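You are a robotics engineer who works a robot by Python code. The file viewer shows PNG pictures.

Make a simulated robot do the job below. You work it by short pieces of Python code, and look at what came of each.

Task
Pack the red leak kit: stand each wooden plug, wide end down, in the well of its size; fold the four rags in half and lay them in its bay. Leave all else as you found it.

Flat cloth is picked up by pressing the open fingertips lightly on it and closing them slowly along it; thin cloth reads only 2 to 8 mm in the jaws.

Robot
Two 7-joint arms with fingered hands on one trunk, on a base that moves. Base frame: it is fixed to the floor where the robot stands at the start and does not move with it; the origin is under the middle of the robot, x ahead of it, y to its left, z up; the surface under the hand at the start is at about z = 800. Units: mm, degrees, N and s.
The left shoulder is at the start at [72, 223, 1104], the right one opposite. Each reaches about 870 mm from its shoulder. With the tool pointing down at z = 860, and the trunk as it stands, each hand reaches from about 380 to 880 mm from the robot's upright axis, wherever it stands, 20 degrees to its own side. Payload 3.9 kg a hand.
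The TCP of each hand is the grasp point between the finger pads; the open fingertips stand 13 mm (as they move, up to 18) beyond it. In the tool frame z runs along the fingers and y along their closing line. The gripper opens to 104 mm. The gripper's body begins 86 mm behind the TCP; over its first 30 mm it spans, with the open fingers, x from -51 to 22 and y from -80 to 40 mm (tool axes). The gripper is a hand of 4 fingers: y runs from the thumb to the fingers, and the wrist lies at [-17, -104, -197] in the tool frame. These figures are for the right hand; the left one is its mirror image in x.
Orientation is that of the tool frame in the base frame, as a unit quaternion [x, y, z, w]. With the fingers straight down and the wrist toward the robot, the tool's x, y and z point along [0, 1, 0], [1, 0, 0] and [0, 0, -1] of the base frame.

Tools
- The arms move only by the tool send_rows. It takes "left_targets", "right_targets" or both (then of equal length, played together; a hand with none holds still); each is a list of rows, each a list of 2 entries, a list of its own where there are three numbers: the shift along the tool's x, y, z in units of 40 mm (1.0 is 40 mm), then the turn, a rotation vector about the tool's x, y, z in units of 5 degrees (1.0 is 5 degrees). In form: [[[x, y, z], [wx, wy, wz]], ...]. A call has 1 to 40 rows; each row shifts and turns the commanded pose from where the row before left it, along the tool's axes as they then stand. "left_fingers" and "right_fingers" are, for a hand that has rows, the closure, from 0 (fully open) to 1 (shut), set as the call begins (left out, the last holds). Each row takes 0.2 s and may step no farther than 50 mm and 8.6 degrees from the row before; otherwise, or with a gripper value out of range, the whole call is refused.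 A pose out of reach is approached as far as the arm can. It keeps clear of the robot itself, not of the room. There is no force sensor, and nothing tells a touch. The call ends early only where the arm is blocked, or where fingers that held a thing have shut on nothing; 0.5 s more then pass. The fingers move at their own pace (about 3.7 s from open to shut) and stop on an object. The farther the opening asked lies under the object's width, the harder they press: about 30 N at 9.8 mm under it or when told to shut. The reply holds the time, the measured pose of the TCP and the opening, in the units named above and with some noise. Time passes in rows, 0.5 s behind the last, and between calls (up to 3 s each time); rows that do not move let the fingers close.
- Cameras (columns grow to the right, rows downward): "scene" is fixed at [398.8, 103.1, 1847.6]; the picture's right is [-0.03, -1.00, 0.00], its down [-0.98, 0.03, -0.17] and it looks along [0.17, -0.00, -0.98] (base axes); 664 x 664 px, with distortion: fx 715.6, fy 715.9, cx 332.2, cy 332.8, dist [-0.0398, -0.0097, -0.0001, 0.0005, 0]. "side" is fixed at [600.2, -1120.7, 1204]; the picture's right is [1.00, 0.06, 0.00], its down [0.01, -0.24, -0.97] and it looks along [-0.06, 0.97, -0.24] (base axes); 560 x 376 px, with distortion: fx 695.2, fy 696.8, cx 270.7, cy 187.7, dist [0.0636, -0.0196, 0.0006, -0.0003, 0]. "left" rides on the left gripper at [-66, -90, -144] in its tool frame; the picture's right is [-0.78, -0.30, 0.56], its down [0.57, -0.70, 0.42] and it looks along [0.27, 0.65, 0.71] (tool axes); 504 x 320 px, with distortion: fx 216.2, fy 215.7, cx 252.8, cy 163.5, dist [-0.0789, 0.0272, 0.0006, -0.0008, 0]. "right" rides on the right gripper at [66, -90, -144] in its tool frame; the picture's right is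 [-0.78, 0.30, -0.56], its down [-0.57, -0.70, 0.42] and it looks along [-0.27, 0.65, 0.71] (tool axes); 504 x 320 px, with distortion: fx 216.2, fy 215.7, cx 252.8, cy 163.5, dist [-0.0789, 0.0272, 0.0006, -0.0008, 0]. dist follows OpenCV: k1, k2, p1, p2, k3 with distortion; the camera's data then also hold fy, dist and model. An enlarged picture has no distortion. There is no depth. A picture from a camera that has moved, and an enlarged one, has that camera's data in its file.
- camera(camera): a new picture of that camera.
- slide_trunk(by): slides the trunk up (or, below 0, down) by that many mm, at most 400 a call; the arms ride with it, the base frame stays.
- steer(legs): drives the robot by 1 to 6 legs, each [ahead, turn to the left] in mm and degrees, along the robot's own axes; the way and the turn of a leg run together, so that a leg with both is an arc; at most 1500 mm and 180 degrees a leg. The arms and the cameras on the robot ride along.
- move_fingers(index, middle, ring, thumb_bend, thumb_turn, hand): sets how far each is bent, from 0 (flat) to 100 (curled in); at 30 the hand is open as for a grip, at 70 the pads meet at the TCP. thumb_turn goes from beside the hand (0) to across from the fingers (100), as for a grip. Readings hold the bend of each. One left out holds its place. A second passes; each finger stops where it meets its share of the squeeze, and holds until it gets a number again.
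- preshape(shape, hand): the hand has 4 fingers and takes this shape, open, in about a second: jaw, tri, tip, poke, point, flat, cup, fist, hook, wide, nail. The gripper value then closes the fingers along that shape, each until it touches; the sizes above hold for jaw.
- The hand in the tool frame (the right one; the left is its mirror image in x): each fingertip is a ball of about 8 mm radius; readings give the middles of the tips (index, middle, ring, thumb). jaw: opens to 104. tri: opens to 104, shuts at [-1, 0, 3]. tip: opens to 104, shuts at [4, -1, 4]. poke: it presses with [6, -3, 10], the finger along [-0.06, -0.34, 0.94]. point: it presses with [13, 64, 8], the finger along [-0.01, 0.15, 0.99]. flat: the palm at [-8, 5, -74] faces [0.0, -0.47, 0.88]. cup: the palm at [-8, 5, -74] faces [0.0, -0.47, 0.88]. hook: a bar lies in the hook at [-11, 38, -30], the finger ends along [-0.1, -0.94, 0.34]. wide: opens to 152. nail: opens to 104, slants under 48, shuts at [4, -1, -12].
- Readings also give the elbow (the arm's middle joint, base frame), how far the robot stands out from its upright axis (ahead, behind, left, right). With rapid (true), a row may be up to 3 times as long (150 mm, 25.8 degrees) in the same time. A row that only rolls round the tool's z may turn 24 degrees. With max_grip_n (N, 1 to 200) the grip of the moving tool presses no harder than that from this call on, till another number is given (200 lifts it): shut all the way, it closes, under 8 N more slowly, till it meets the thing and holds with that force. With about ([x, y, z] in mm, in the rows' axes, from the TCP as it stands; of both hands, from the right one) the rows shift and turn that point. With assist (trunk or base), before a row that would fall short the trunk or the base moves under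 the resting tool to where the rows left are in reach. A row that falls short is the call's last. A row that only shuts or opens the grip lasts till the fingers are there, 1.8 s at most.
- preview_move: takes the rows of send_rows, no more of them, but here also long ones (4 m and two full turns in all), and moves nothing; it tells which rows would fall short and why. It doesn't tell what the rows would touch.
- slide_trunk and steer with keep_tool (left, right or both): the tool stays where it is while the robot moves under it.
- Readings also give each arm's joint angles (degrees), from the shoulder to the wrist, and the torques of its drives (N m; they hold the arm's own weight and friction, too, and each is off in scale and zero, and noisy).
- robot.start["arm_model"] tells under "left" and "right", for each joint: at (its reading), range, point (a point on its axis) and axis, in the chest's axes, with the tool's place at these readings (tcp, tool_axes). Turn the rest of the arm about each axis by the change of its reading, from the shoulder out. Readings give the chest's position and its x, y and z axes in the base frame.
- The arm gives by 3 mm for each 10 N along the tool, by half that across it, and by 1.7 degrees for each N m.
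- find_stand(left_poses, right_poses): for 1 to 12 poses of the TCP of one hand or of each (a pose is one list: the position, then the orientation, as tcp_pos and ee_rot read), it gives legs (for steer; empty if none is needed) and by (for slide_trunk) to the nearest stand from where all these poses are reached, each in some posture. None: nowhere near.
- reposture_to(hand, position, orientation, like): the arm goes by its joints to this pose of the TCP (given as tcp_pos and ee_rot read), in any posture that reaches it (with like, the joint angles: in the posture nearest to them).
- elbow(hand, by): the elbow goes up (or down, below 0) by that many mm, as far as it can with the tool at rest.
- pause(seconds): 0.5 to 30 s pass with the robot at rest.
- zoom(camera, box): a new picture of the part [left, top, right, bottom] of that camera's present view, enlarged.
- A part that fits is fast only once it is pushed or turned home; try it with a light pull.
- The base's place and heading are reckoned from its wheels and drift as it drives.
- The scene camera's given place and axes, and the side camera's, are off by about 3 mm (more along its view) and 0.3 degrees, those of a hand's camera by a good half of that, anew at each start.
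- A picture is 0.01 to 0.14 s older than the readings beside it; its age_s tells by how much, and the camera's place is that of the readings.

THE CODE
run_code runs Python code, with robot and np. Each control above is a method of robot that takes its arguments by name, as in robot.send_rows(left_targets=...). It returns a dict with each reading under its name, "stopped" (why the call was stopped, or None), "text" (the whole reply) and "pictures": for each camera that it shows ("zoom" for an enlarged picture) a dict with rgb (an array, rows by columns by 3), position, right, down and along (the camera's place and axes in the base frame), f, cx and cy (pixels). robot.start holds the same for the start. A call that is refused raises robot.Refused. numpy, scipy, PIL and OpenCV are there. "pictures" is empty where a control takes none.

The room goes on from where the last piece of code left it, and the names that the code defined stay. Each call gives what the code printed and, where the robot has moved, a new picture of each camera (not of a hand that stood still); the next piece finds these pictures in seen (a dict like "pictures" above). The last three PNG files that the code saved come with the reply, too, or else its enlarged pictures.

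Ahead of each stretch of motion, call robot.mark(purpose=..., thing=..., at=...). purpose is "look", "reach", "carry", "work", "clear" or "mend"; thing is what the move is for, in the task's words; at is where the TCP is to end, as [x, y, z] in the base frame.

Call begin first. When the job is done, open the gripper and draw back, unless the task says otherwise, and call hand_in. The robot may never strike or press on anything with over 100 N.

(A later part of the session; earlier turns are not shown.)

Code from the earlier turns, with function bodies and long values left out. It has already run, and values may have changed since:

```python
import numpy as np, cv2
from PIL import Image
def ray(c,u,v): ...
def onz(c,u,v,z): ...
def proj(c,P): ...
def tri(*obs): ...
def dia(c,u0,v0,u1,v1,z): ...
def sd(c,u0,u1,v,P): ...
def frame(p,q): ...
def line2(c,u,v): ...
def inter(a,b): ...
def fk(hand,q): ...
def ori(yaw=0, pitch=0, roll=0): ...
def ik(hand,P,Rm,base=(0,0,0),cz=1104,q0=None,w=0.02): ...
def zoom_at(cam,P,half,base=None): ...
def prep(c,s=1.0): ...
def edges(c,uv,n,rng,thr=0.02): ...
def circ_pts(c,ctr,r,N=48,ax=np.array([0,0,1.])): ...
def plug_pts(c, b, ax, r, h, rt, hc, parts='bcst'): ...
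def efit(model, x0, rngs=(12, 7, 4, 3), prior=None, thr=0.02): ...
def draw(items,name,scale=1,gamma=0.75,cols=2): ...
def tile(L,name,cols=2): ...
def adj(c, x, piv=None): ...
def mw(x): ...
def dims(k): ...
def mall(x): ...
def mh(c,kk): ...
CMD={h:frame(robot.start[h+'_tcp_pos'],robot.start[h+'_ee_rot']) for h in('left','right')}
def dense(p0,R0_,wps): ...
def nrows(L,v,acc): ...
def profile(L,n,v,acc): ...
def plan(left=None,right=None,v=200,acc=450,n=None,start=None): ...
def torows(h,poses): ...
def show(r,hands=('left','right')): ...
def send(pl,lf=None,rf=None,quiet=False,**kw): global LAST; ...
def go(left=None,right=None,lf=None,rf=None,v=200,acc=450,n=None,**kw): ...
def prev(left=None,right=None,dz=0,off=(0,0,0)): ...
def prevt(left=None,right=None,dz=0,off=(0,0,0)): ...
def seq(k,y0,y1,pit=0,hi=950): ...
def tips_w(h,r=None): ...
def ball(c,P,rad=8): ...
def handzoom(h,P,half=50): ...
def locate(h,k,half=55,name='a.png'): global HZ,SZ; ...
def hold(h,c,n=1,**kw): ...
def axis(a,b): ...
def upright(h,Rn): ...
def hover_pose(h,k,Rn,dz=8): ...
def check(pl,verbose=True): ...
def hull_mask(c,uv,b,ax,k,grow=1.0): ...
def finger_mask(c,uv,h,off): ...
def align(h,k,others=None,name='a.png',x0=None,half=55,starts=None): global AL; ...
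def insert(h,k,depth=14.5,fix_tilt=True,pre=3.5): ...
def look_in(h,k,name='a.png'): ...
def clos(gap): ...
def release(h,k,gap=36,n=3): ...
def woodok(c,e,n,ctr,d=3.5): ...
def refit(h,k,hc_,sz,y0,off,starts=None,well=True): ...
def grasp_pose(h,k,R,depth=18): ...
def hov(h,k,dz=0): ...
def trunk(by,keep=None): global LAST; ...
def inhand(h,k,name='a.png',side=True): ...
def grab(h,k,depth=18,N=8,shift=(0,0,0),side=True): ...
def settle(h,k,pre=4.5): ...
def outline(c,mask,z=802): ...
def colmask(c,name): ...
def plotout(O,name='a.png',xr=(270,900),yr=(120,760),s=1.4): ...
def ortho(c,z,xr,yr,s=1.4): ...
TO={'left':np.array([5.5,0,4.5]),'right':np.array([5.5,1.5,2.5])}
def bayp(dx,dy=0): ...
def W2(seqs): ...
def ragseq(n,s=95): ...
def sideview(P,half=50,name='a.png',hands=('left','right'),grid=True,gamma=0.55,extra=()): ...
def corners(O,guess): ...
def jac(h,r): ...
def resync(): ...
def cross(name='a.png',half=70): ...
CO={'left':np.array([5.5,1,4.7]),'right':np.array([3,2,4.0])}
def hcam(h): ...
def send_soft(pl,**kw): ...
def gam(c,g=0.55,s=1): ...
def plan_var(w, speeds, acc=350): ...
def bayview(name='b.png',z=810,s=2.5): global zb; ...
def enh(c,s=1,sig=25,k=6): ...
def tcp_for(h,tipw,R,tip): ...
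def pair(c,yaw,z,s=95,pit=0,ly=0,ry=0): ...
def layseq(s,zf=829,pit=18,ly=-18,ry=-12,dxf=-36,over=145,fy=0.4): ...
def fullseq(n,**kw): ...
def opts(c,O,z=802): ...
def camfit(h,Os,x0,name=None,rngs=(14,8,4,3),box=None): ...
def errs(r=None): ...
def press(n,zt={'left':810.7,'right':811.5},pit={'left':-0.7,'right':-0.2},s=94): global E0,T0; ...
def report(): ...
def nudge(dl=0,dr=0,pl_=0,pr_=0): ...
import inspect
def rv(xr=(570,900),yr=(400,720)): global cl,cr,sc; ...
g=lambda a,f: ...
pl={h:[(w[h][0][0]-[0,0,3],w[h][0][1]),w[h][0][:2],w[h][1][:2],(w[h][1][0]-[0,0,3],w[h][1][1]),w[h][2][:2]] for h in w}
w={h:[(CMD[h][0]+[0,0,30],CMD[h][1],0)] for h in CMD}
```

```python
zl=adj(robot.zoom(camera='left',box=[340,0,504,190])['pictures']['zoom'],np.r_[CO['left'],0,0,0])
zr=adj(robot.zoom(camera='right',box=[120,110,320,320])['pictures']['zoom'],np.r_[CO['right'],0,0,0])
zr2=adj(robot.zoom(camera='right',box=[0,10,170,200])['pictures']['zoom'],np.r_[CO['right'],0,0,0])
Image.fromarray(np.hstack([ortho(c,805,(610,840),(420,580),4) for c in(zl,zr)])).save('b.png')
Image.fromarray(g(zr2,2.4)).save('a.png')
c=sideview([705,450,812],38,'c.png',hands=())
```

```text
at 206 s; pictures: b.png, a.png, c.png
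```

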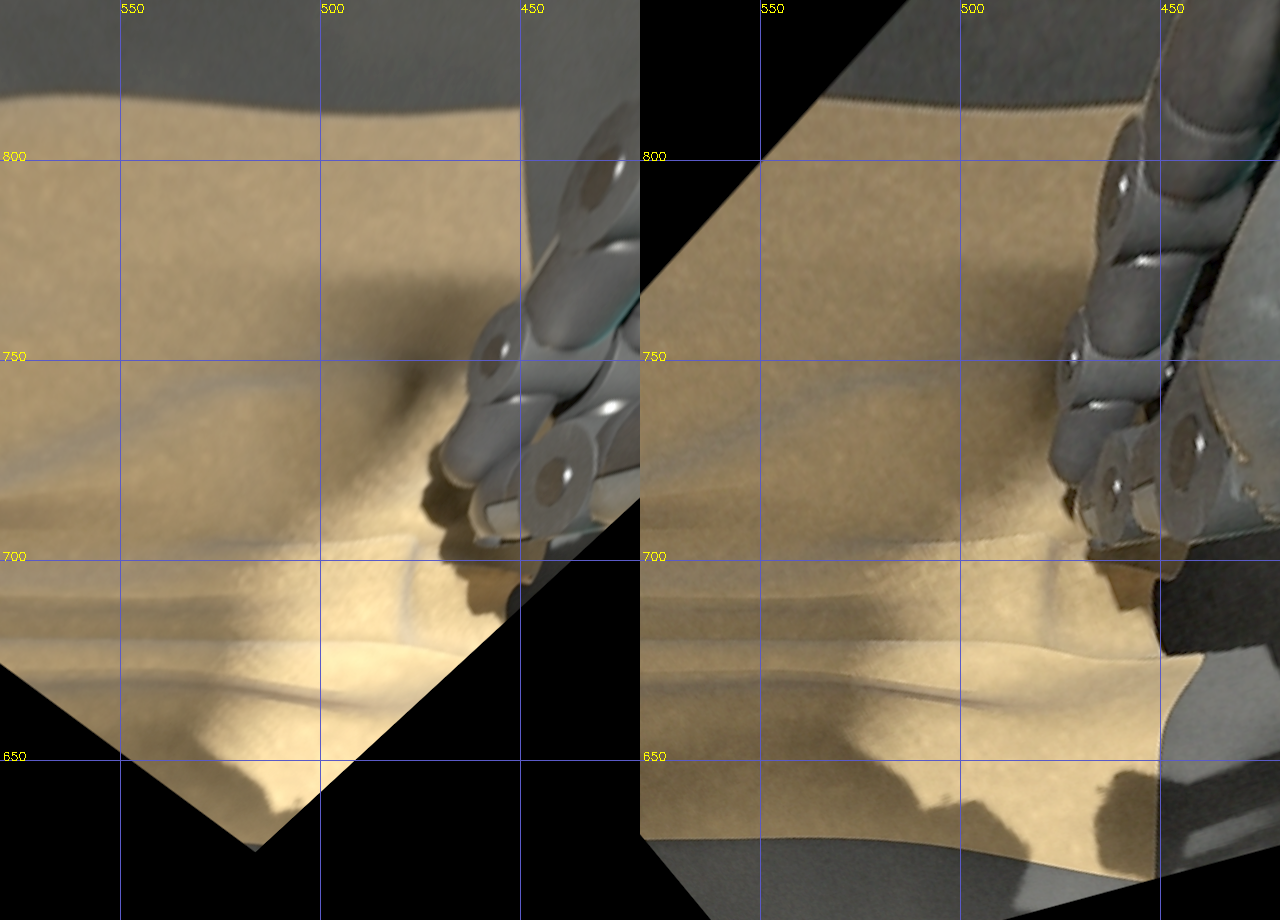

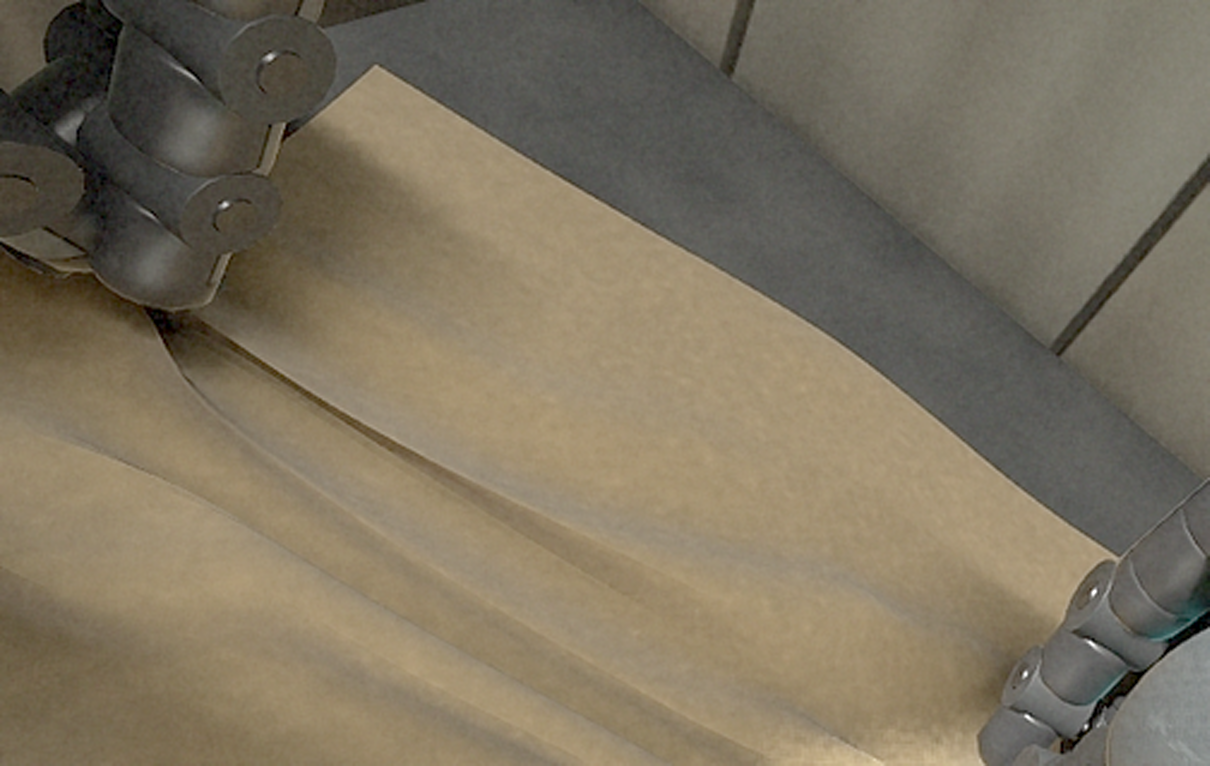

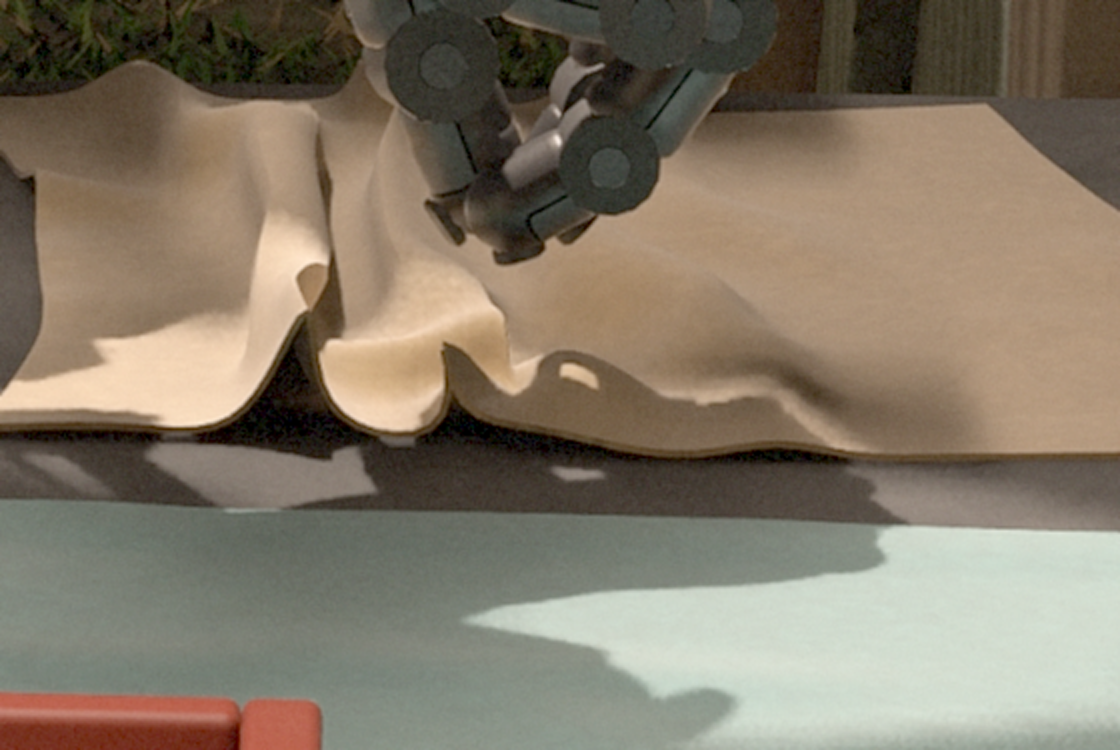

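```python
resync();print(CMD)
p,R=CMD['right'];q=np.r_[np.array([713,473])-TO['right'][:2],805.3];R2=ori(-2,-2.0)
pl={'right':[(p+(q-p)*[f,f,0]+[0,0,dz],R2) for f,dz in((0.15,0),(0.35,0),(0.55,0),(0.75,-1),(0.9,-2),(1,-4),(1,-7),(1,-11))]}
z0=pl['right'][-1][0][2]
pl['right']+=[(np.r_[q[:2],z],R2) for z in np.linspace(z0,805.3,5)[1:]]
robot.mark(purpose='mend',thing='tan rag',at=q.round().tolist())
r=send_soft(pl,rf=clos(37));report()
rv();cross();c=sideview([705,450,812],38,'c.png',hands=())
```

```text
{'left': (array([694.3, 654.6, 833.6]), array([[ 0.,  1., -0.],
       [ 1., -0., -0.],
       [-0., -0., -1.]])), 'right': (array([696.3, 466.6, 834.9]), array([[ 0.,  1., -0.],
       [ 1., -0.,  0.],
       [-0., -0., -1.]]))}
right tcp [709.5 469.2 809.9] err [1.  0.7 4.6] rot [-0.1 -0.5  0.1] gap 37.2 q [88, -1, -89, 33, -114, 57, -116] elb [415, 197, 1119]
t 209.0 chest [58.6, 306.9, 1142.5] stopped None
left true [700.6 657.2 838.2] gives [-0.7 -0.5 -1.   0.2 -0.1 -0.3] F~ [ 3.  -0.2 -0.7] gap 0.0 [[-6.9, 4.5, 3.8], [11.0, 3.2, 3.0], [29.7, -5.8, -60.6], [1.5, -6.4, 1.8]]
right true [714.  473.7 813.4] gives [ 0.6  0.6  3.2 -0.2 -0.4 -0. ] F~ [ 2.2 -0.4  6.7] gap 37.2 [[9.1, 27.1, 4.2], [-10.9, 27.1, 3.6], [-29.7, -7.7, -53.7], [-0.5, -28.6, 3.5]]
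at 209 s; pictures: scene, right, side, b.png, a.png, c.png
```

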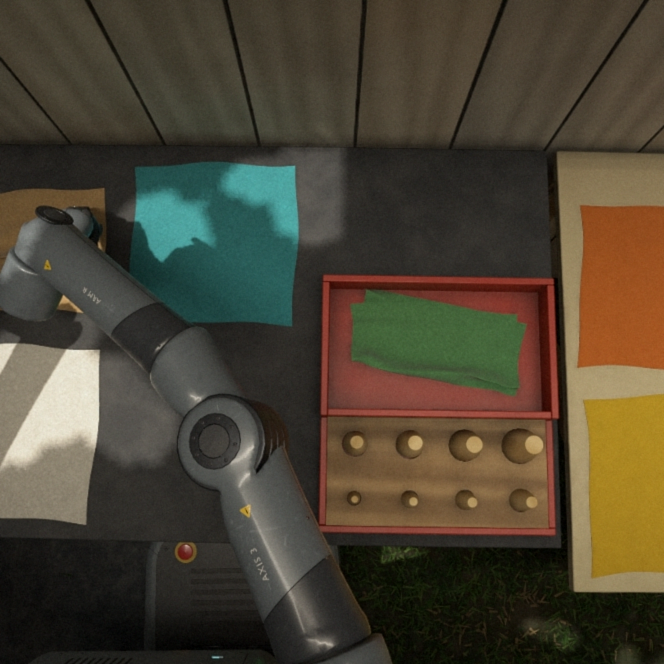

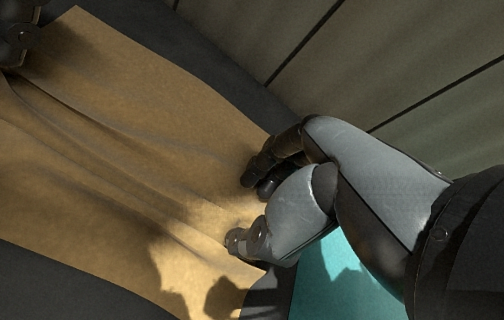

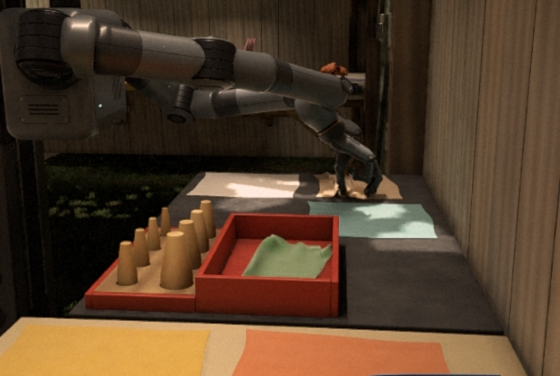

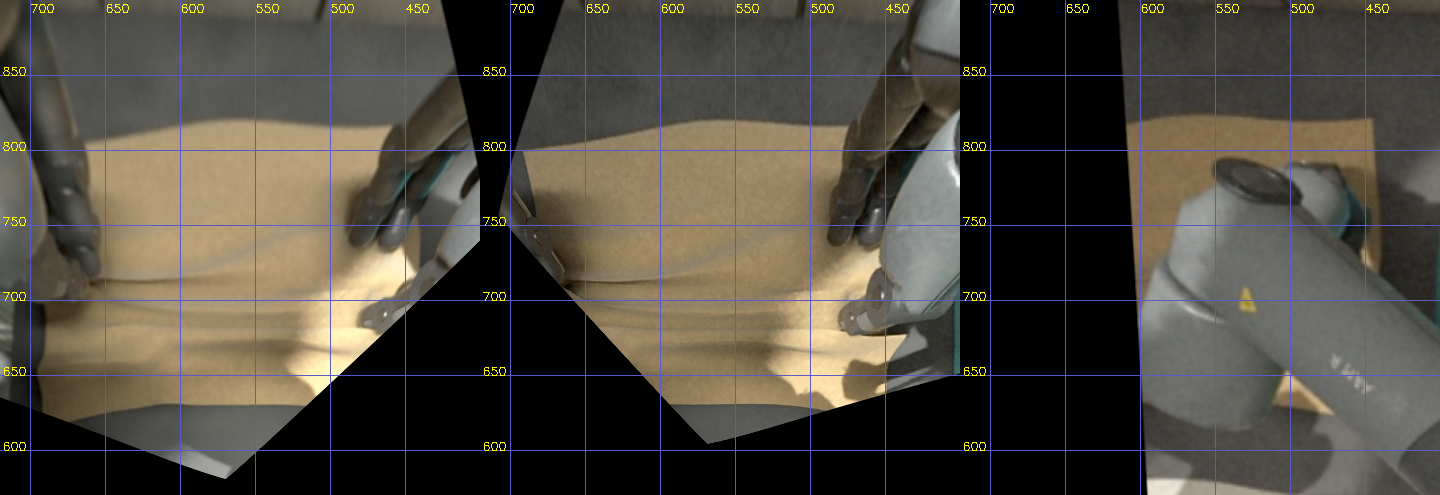

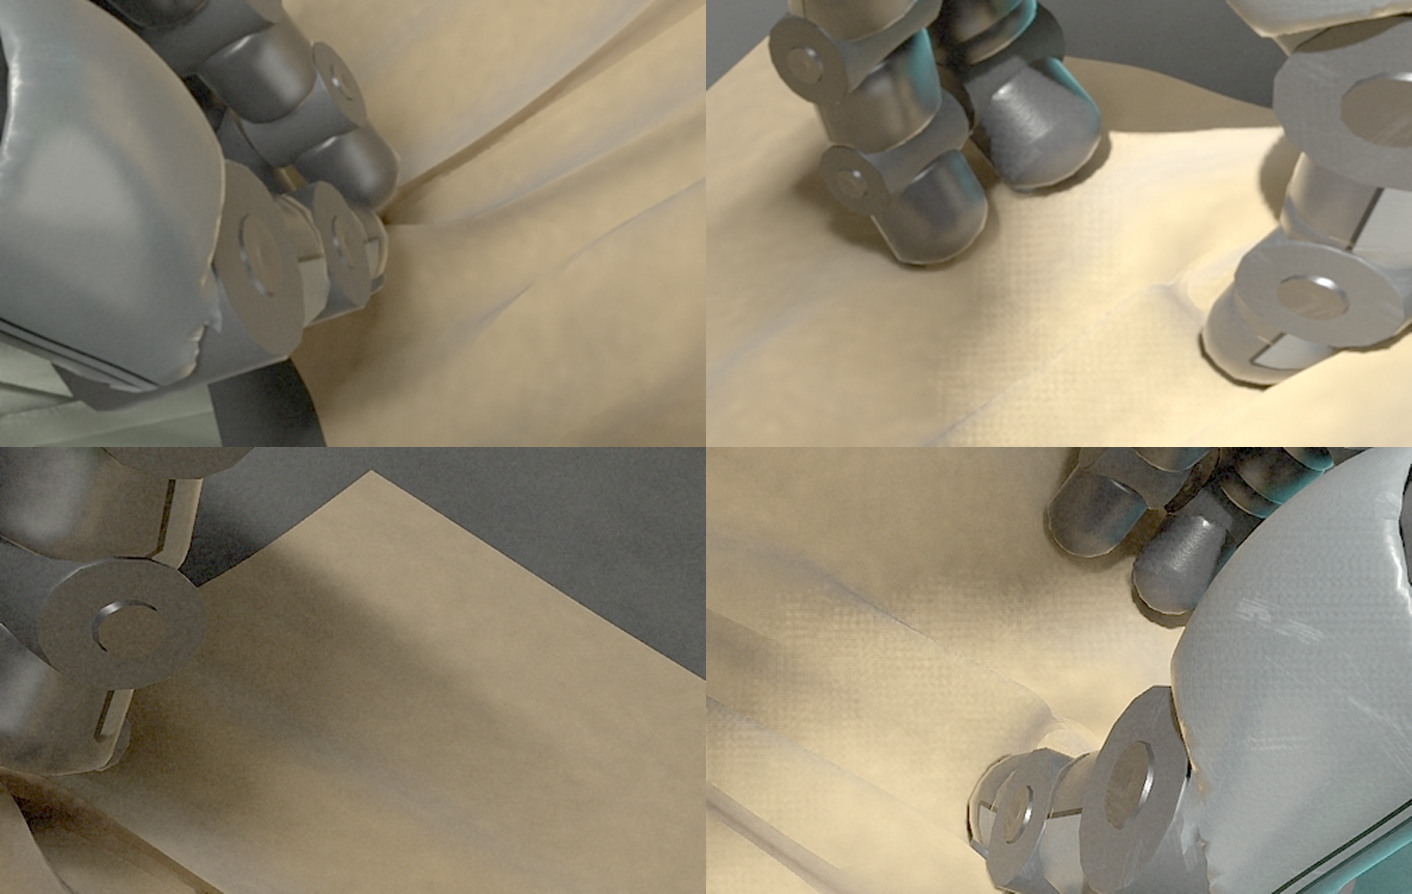

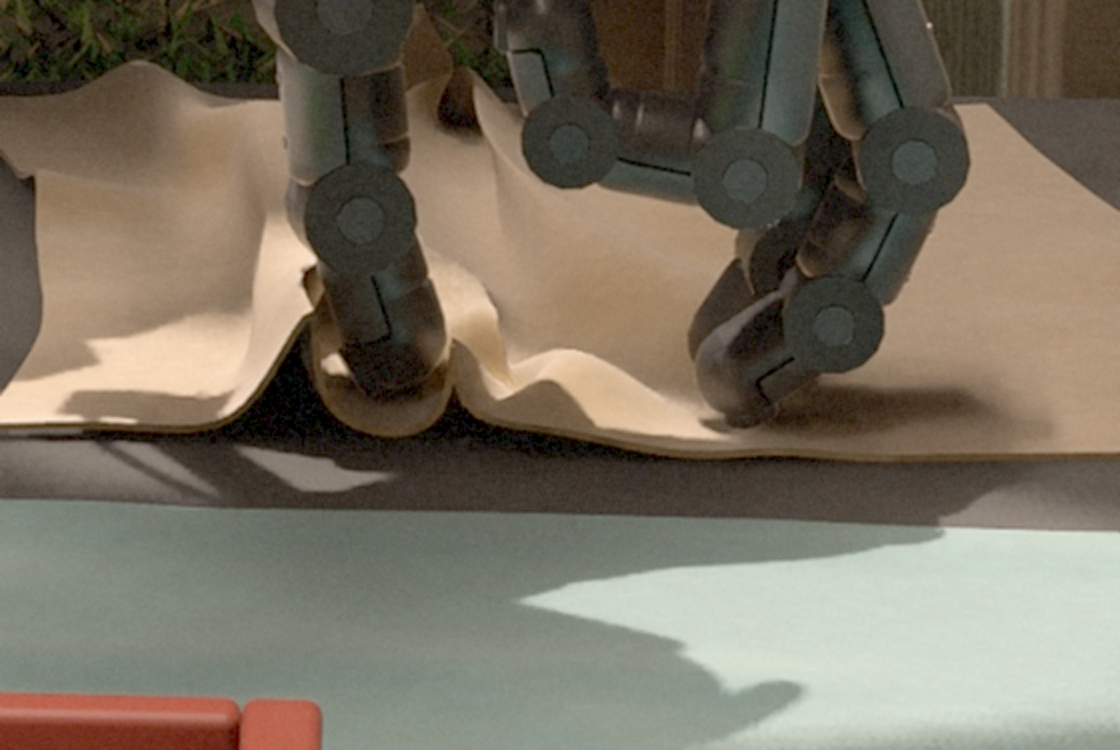

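```python
robot.mark(purpose='work',thing='tan rag',at=CMD['right'][0].round().tolist())
r=send_soft({'right':[CMD['right']]*3},rf=clos(17));report()
rv();cross();c=sideview([715,450,812],42,'c.png',hands=())
```

```text
right tcp [709.9 468.7 808.3] err [1.4 0.2 3. ] rot [-0.1 -0.3 -0.1] gap 13.0 q [88, -1, -89, 32, -114, 57, -116] elb [414, 197, 1118]
t 210.7 chest [59.2, 307.0, 1142.5] stopped None
left true [701.1 657.  837.8] gives [-0.2 -0.7 -1.4  0.2 -0.1 -0.3] F~ [ 4.5 -0.6 -1.9] gap 0.0 [[-7.4, 4.3, 4.6], [11.0, 3.2, 3.0], [29.7, -5.8, -60.6], [-0.2, -6.1, 2.9]]
right true [714.4 473.2 811.8] gives [ 1.   0.1  1.6 -0.2 -0.2 -0.2] F~ [4.7 1.1 2.8] gap 13.0 [[8.6, 12.8, 3.9], [-11.4, 9.1, 1.3], [-29.7, -8.0, -61.4], [0.2, -10.7, 0.9]]
at 211 s; pictures: scene, right, side, b.png, a.png, c.png
```

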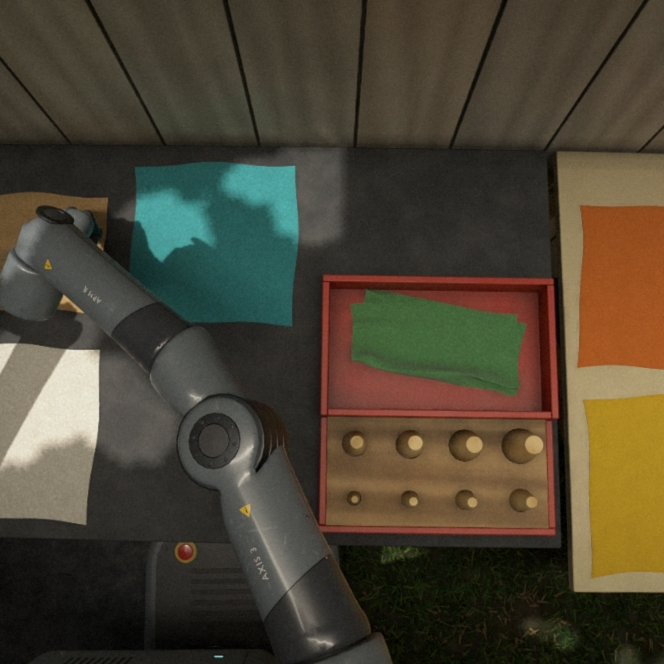

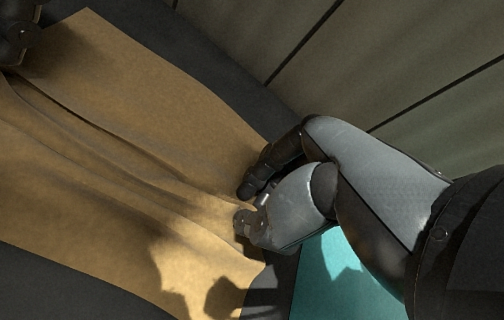

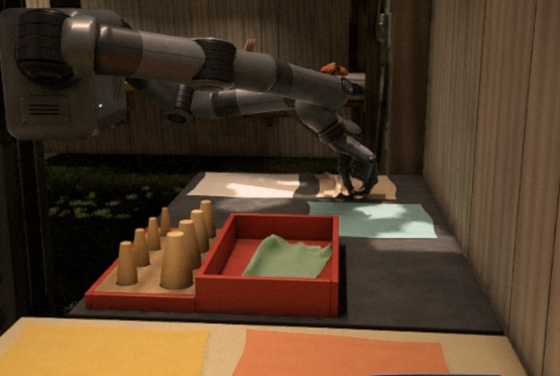

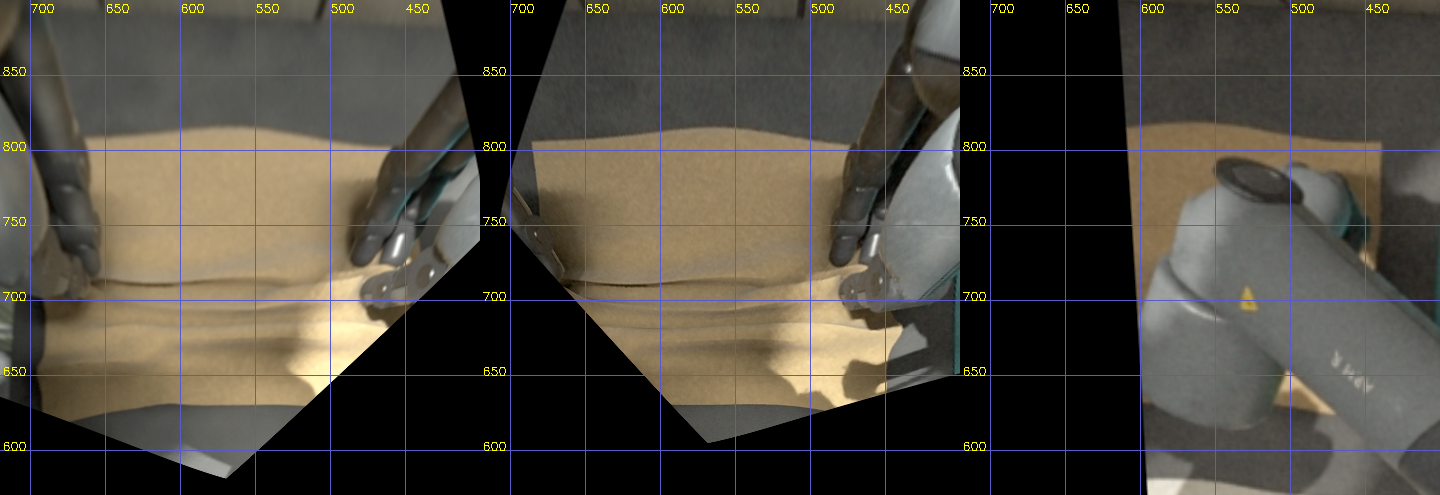

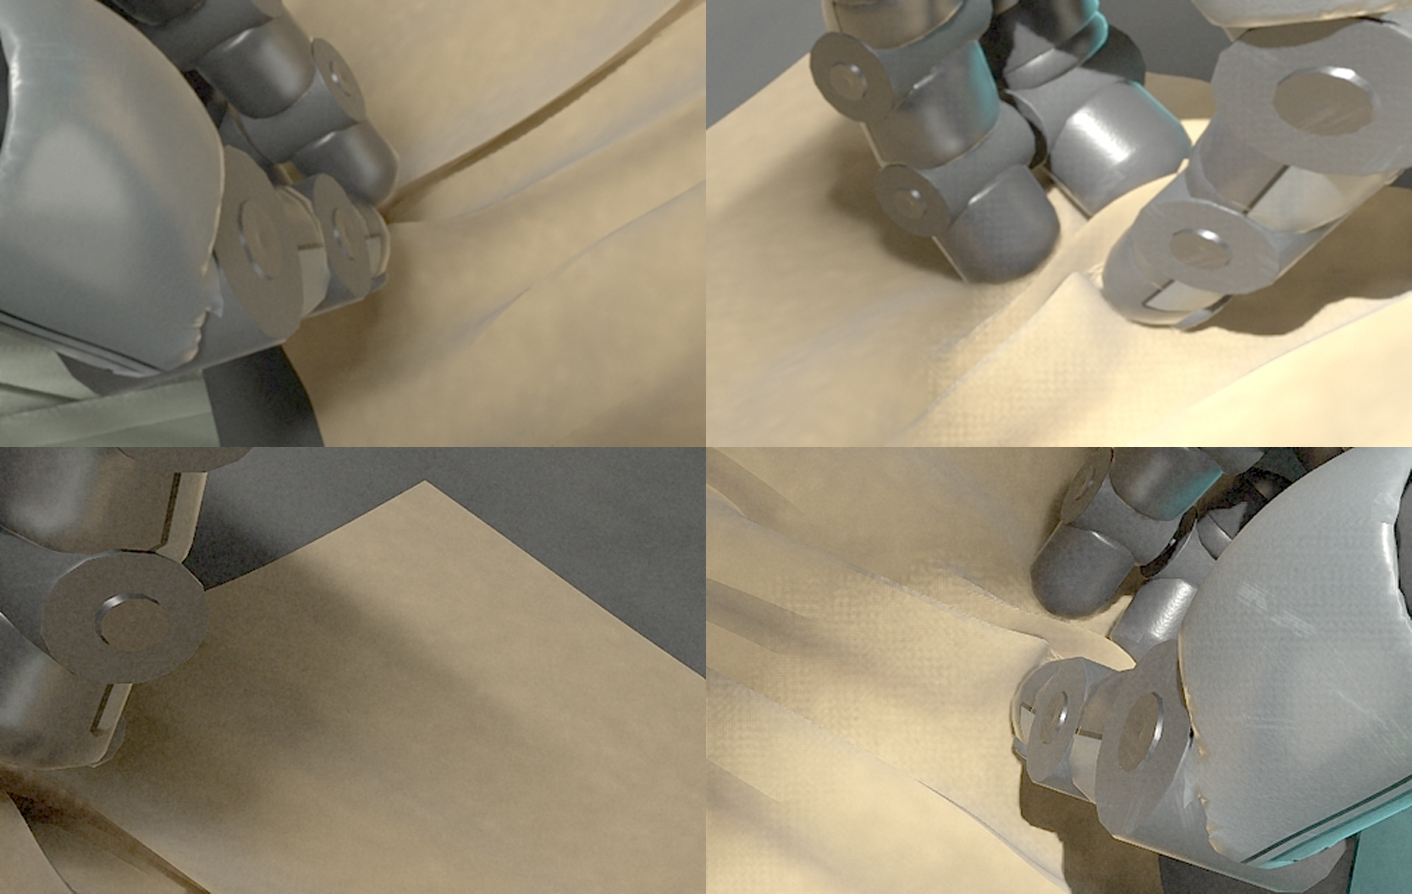

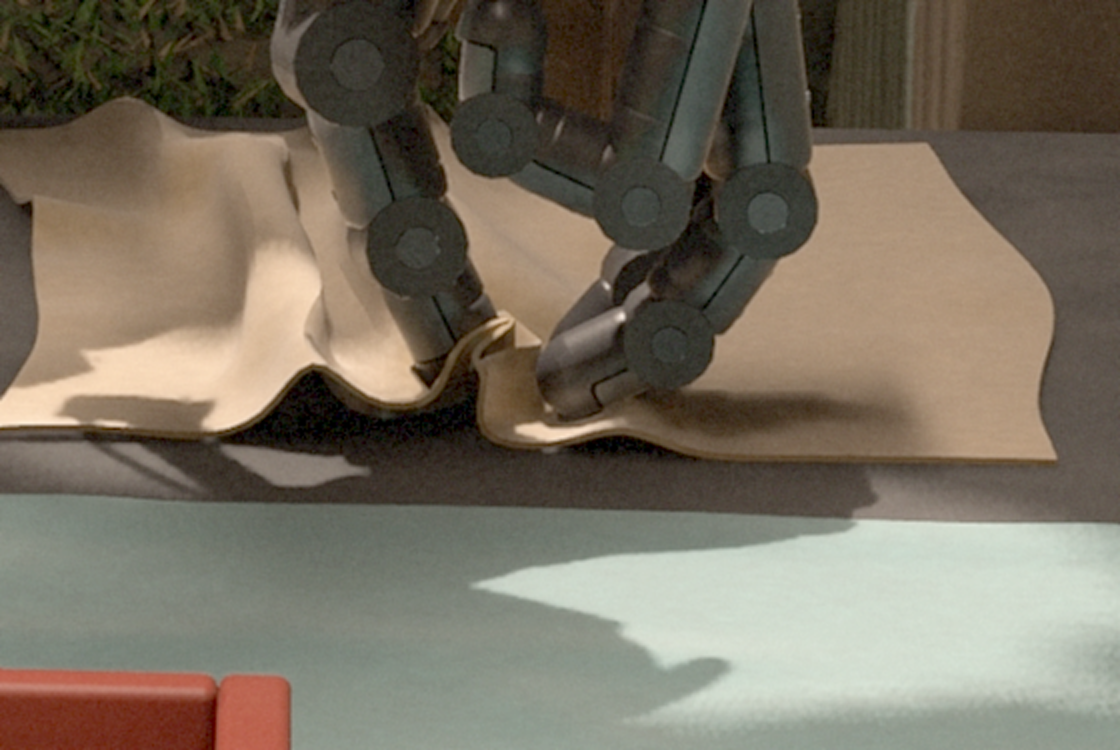

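```python
r=send_soft({'right':[CMD['right']]*3},rf=1.0);report()
cross();c=sideview([715,450,812],42,'c.png',hands=())
```

```text
right tcp [710.2 468.6 808.8] err [1.7 0.1 3.5] rot [-0.  -0.4 -0.1] gap 6.0 q [88, -1, -89, 33, -114, 56, -116] elb [414, 197, 1118]
t 212.1 chest [59.1, 307.0, 1142.5] stopped None
left true [701.  657.  837.8] gives [-0.3 -0.7 -1.4  0.2 -0.1 -0.3] F~ [ 3.9 -0.5 -1.7] gap 0.0 [[-6.7, 3.9, 4.8], [11.0, 3.2, 3.0], [29.7, -5.8, -60.6], [0.5, -7.5, 2.3]]
right true [714.7 473.1 812.3] gives [ 1.3 -0.   2.1 -0.1 -0.3 -0.2] F~ [4.9 1.3 4. ] gap 6.0 [[8.4, 10.2, 2.9], [-10.8, 7.9, 2.9], [-30.3, -3.8, -63.4], [0.9, -4.0, -0.3]]
at 212 s; pictures: scene, right, side, a.png, c.png
```

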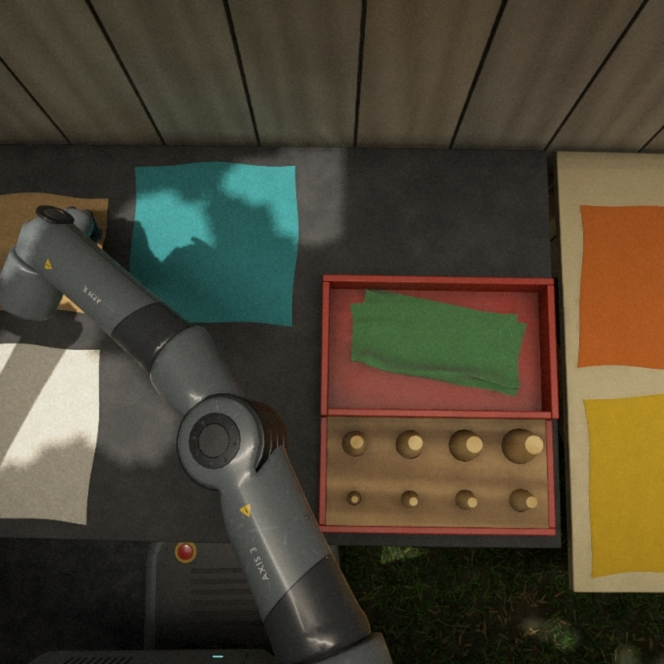

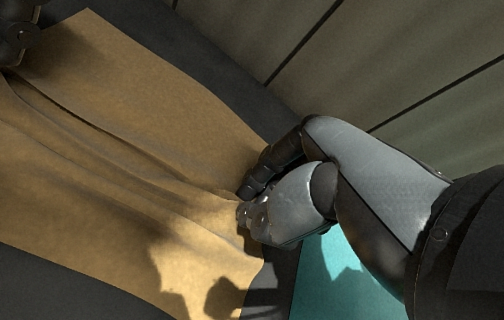

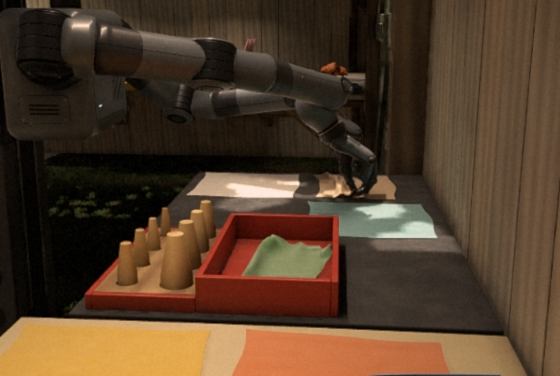

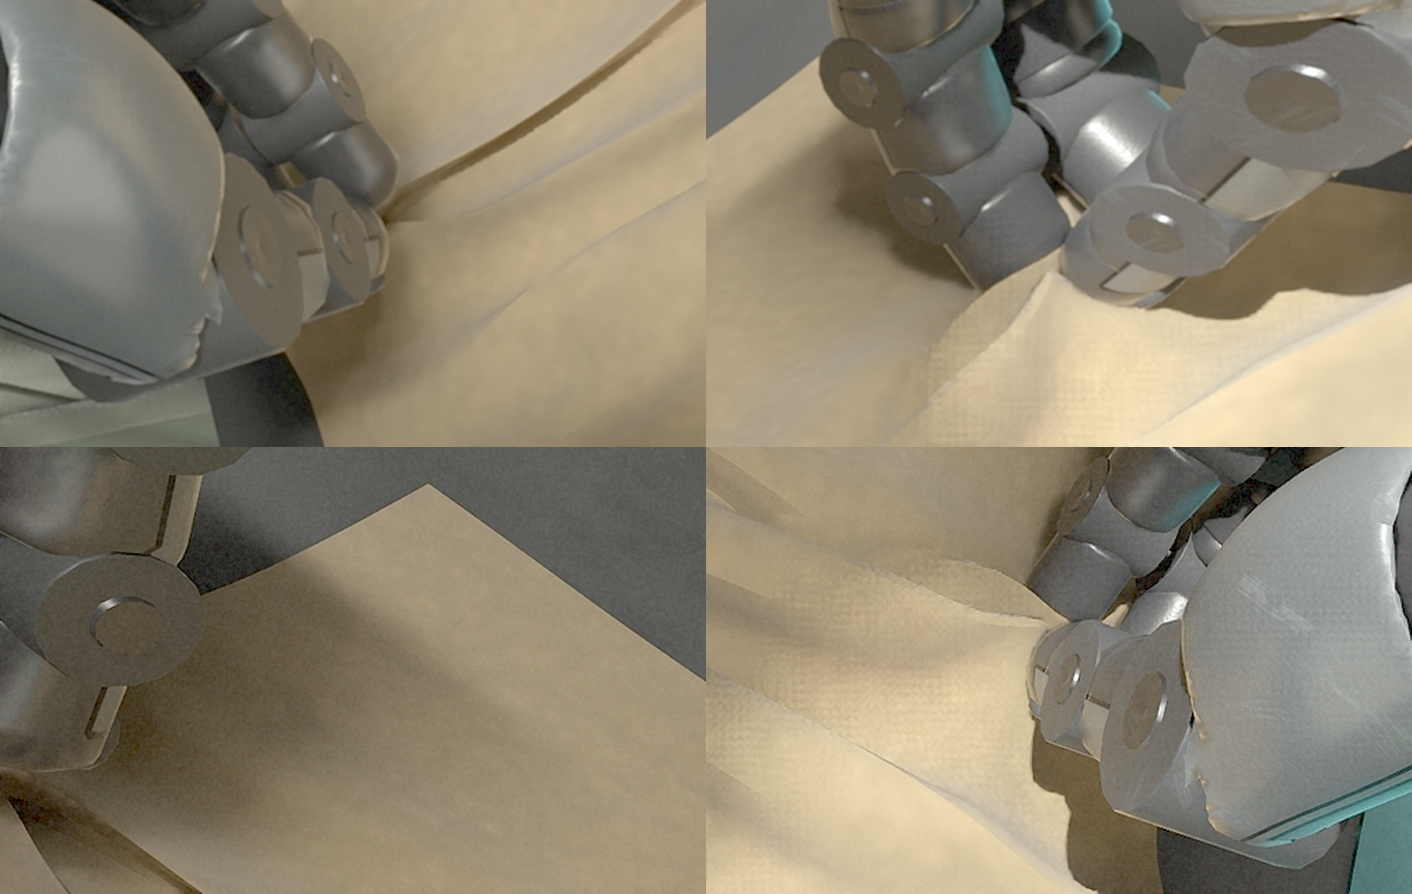

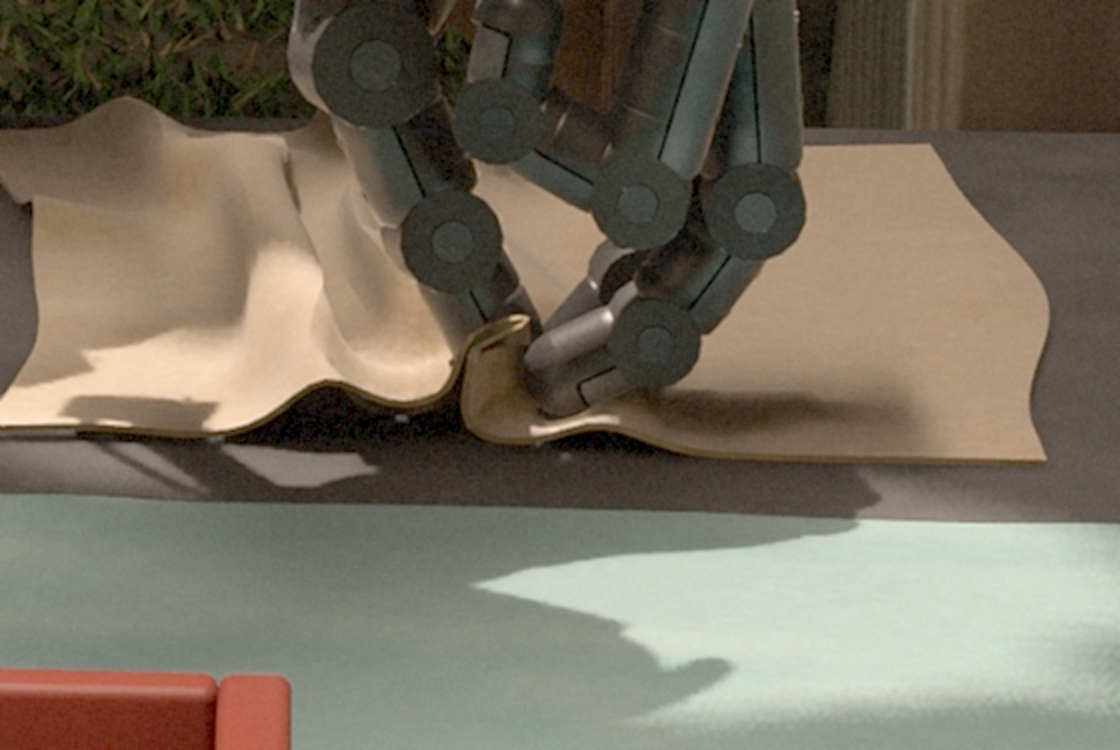

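```python
o=dict(s=92.5)
w=W2([((708,565),2.5,862,15,o),((704,562),-1,905,30,o),((690,520),-2.4,978,0,dict(s=92.5,pit=3,ly=-3,ry=-2))])
pl=plan_var(w,[70,110,130]);print(len(pl['left']),check(pl))
robot.mark(purpose='carry',thing='tan rag',at=w['right'][-1][0].round().tolist())
r=send_soft(pl,lf=1.0,rf=1.0);report()
c=sideview([690,430,920],85,'c.png',hands=())
```

```text
11 True
left tcp [687.4 610.6 973.9] err [ 0.5  0.7 -0.1] rot [ 0.1 -0.   0.1] gap 0.0 q [28, 56, -14, 111, 48, -79, 29] elb [277, 751, 1016]
right tcp [681.6 423.4 974.5] err [-0.   0.3  0. ] rot [-0.   0.2  0.3] gap 4.6 q [103, 23, -87, 68, -110, 71, -104] elb [430, 107, 1232]
t 214.8 chest [59.7, 307.4, 1142.4] stopped None
left true [694.4 613.1 977.9] gives [ 0.5  0.1 -1.7  0.3 -0.1 -0.1] F~ [-3.8 -1.4  1.7] gap 0.0 [[-6.7, 3.9, 4.8], [11.0, 3.2, 3.0], [30.6, -5.8, -59.1], [-0.3, -6.4, 3.4]]
right true [686.1 427.9 978. ] gives [-0.4  0.2 -1.4 -0.1  0.3  0.2] F~ [-0.3  1.2 -4.2] gap 4.6 [[7.8, 9.5, 3.1], [-10.8, 7.9, 2.9], [-30.3, -3.8, -63.4], [0.7, -5.1, 1.4]]
at 215 s; pictures: scene, right, left, side, c.png
```

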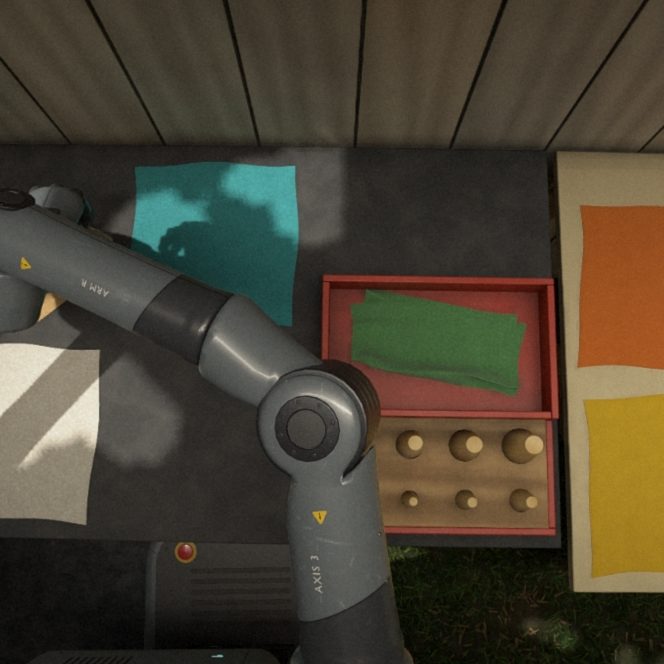

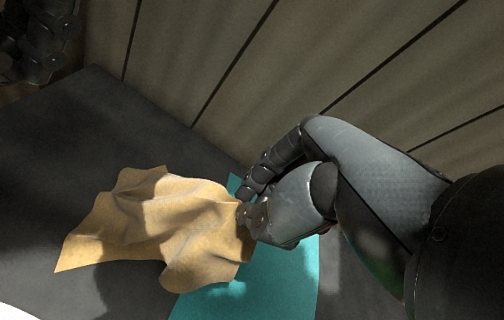

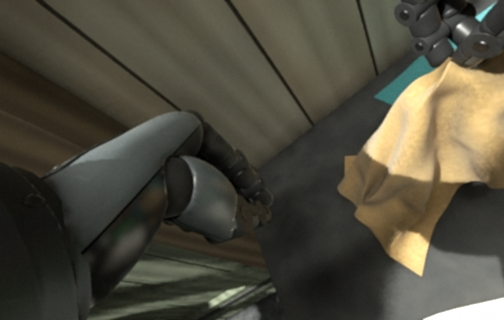

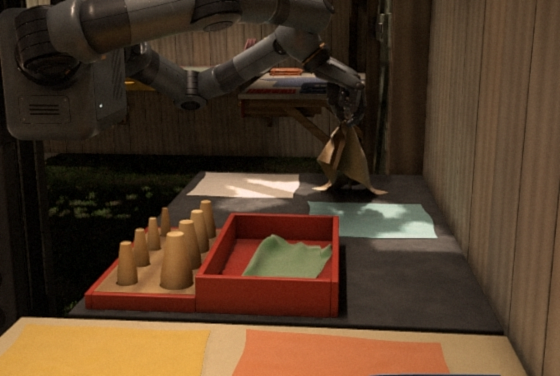

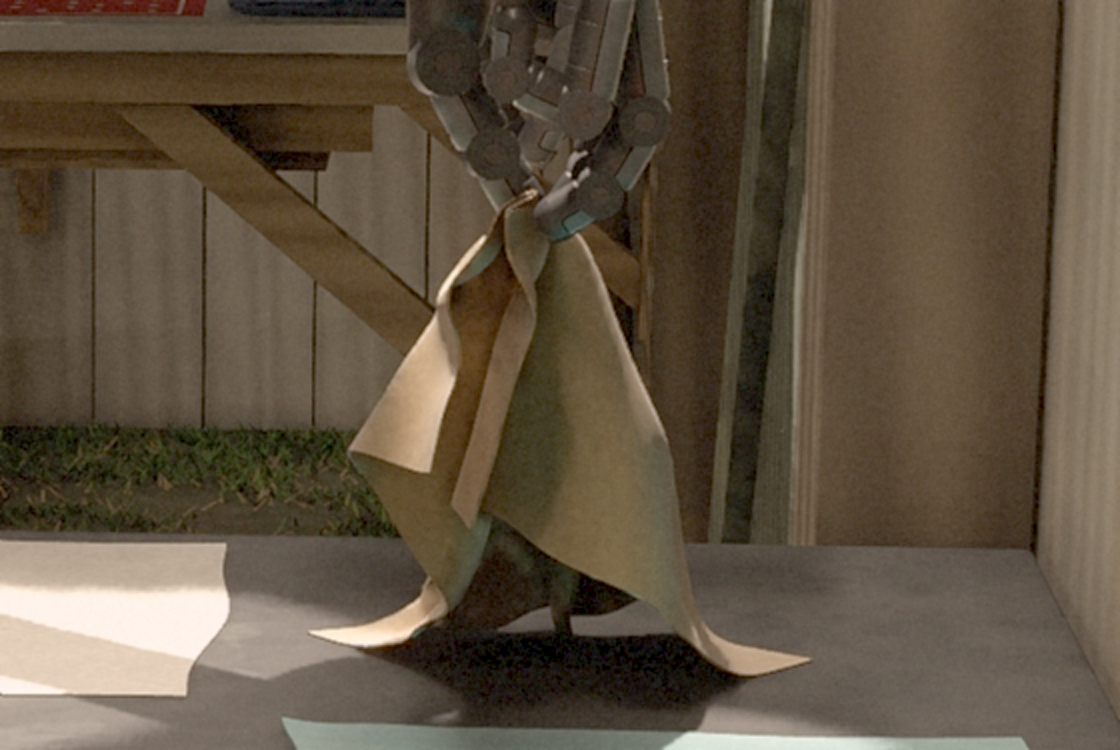

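```python
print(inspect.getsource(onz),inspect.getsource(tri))
zl=adj(robot.zoom(camera='left',box=[310,90,504,300])['pictures']['zoom'],np.r_[CO['left'],0,0,0])
zr=adj(robot.zoom(camera='right',box=[40,140,260,310])['pictures']['zoom'],np.r_[CO['right'],0,0,0])
Image.fromarray(np.hstack([ortho(c,802,(570,850),(420,660),3) for c in(zl,zr)])).save('b.png')
Image.fromarray(g(zr,2.4)).save('a.png');Image.fromarray(g(zl,2.4)).save('d.png')
print(onz(c,np.array([[154,316],[406,329],[281,316]]),802))
```

```text
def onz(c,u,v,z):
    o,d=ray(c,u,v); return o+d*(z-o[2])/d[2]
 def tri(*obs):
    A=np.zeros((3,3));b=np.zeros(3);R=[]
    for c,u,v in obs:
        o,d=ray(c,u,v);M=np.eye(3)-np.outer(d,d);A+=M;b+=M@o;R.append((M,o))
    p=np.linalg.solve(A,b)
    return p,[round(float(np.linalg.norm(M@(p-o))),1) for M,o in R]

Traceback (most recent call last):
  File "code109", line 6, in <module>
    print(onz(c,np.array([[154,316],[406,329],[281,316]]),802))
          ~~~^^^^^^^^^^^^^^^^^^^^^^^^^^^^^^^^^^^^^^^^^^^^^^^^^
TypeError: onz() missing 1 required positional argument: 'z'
at 216 s; pictures: b.png, a.png, d.png
```

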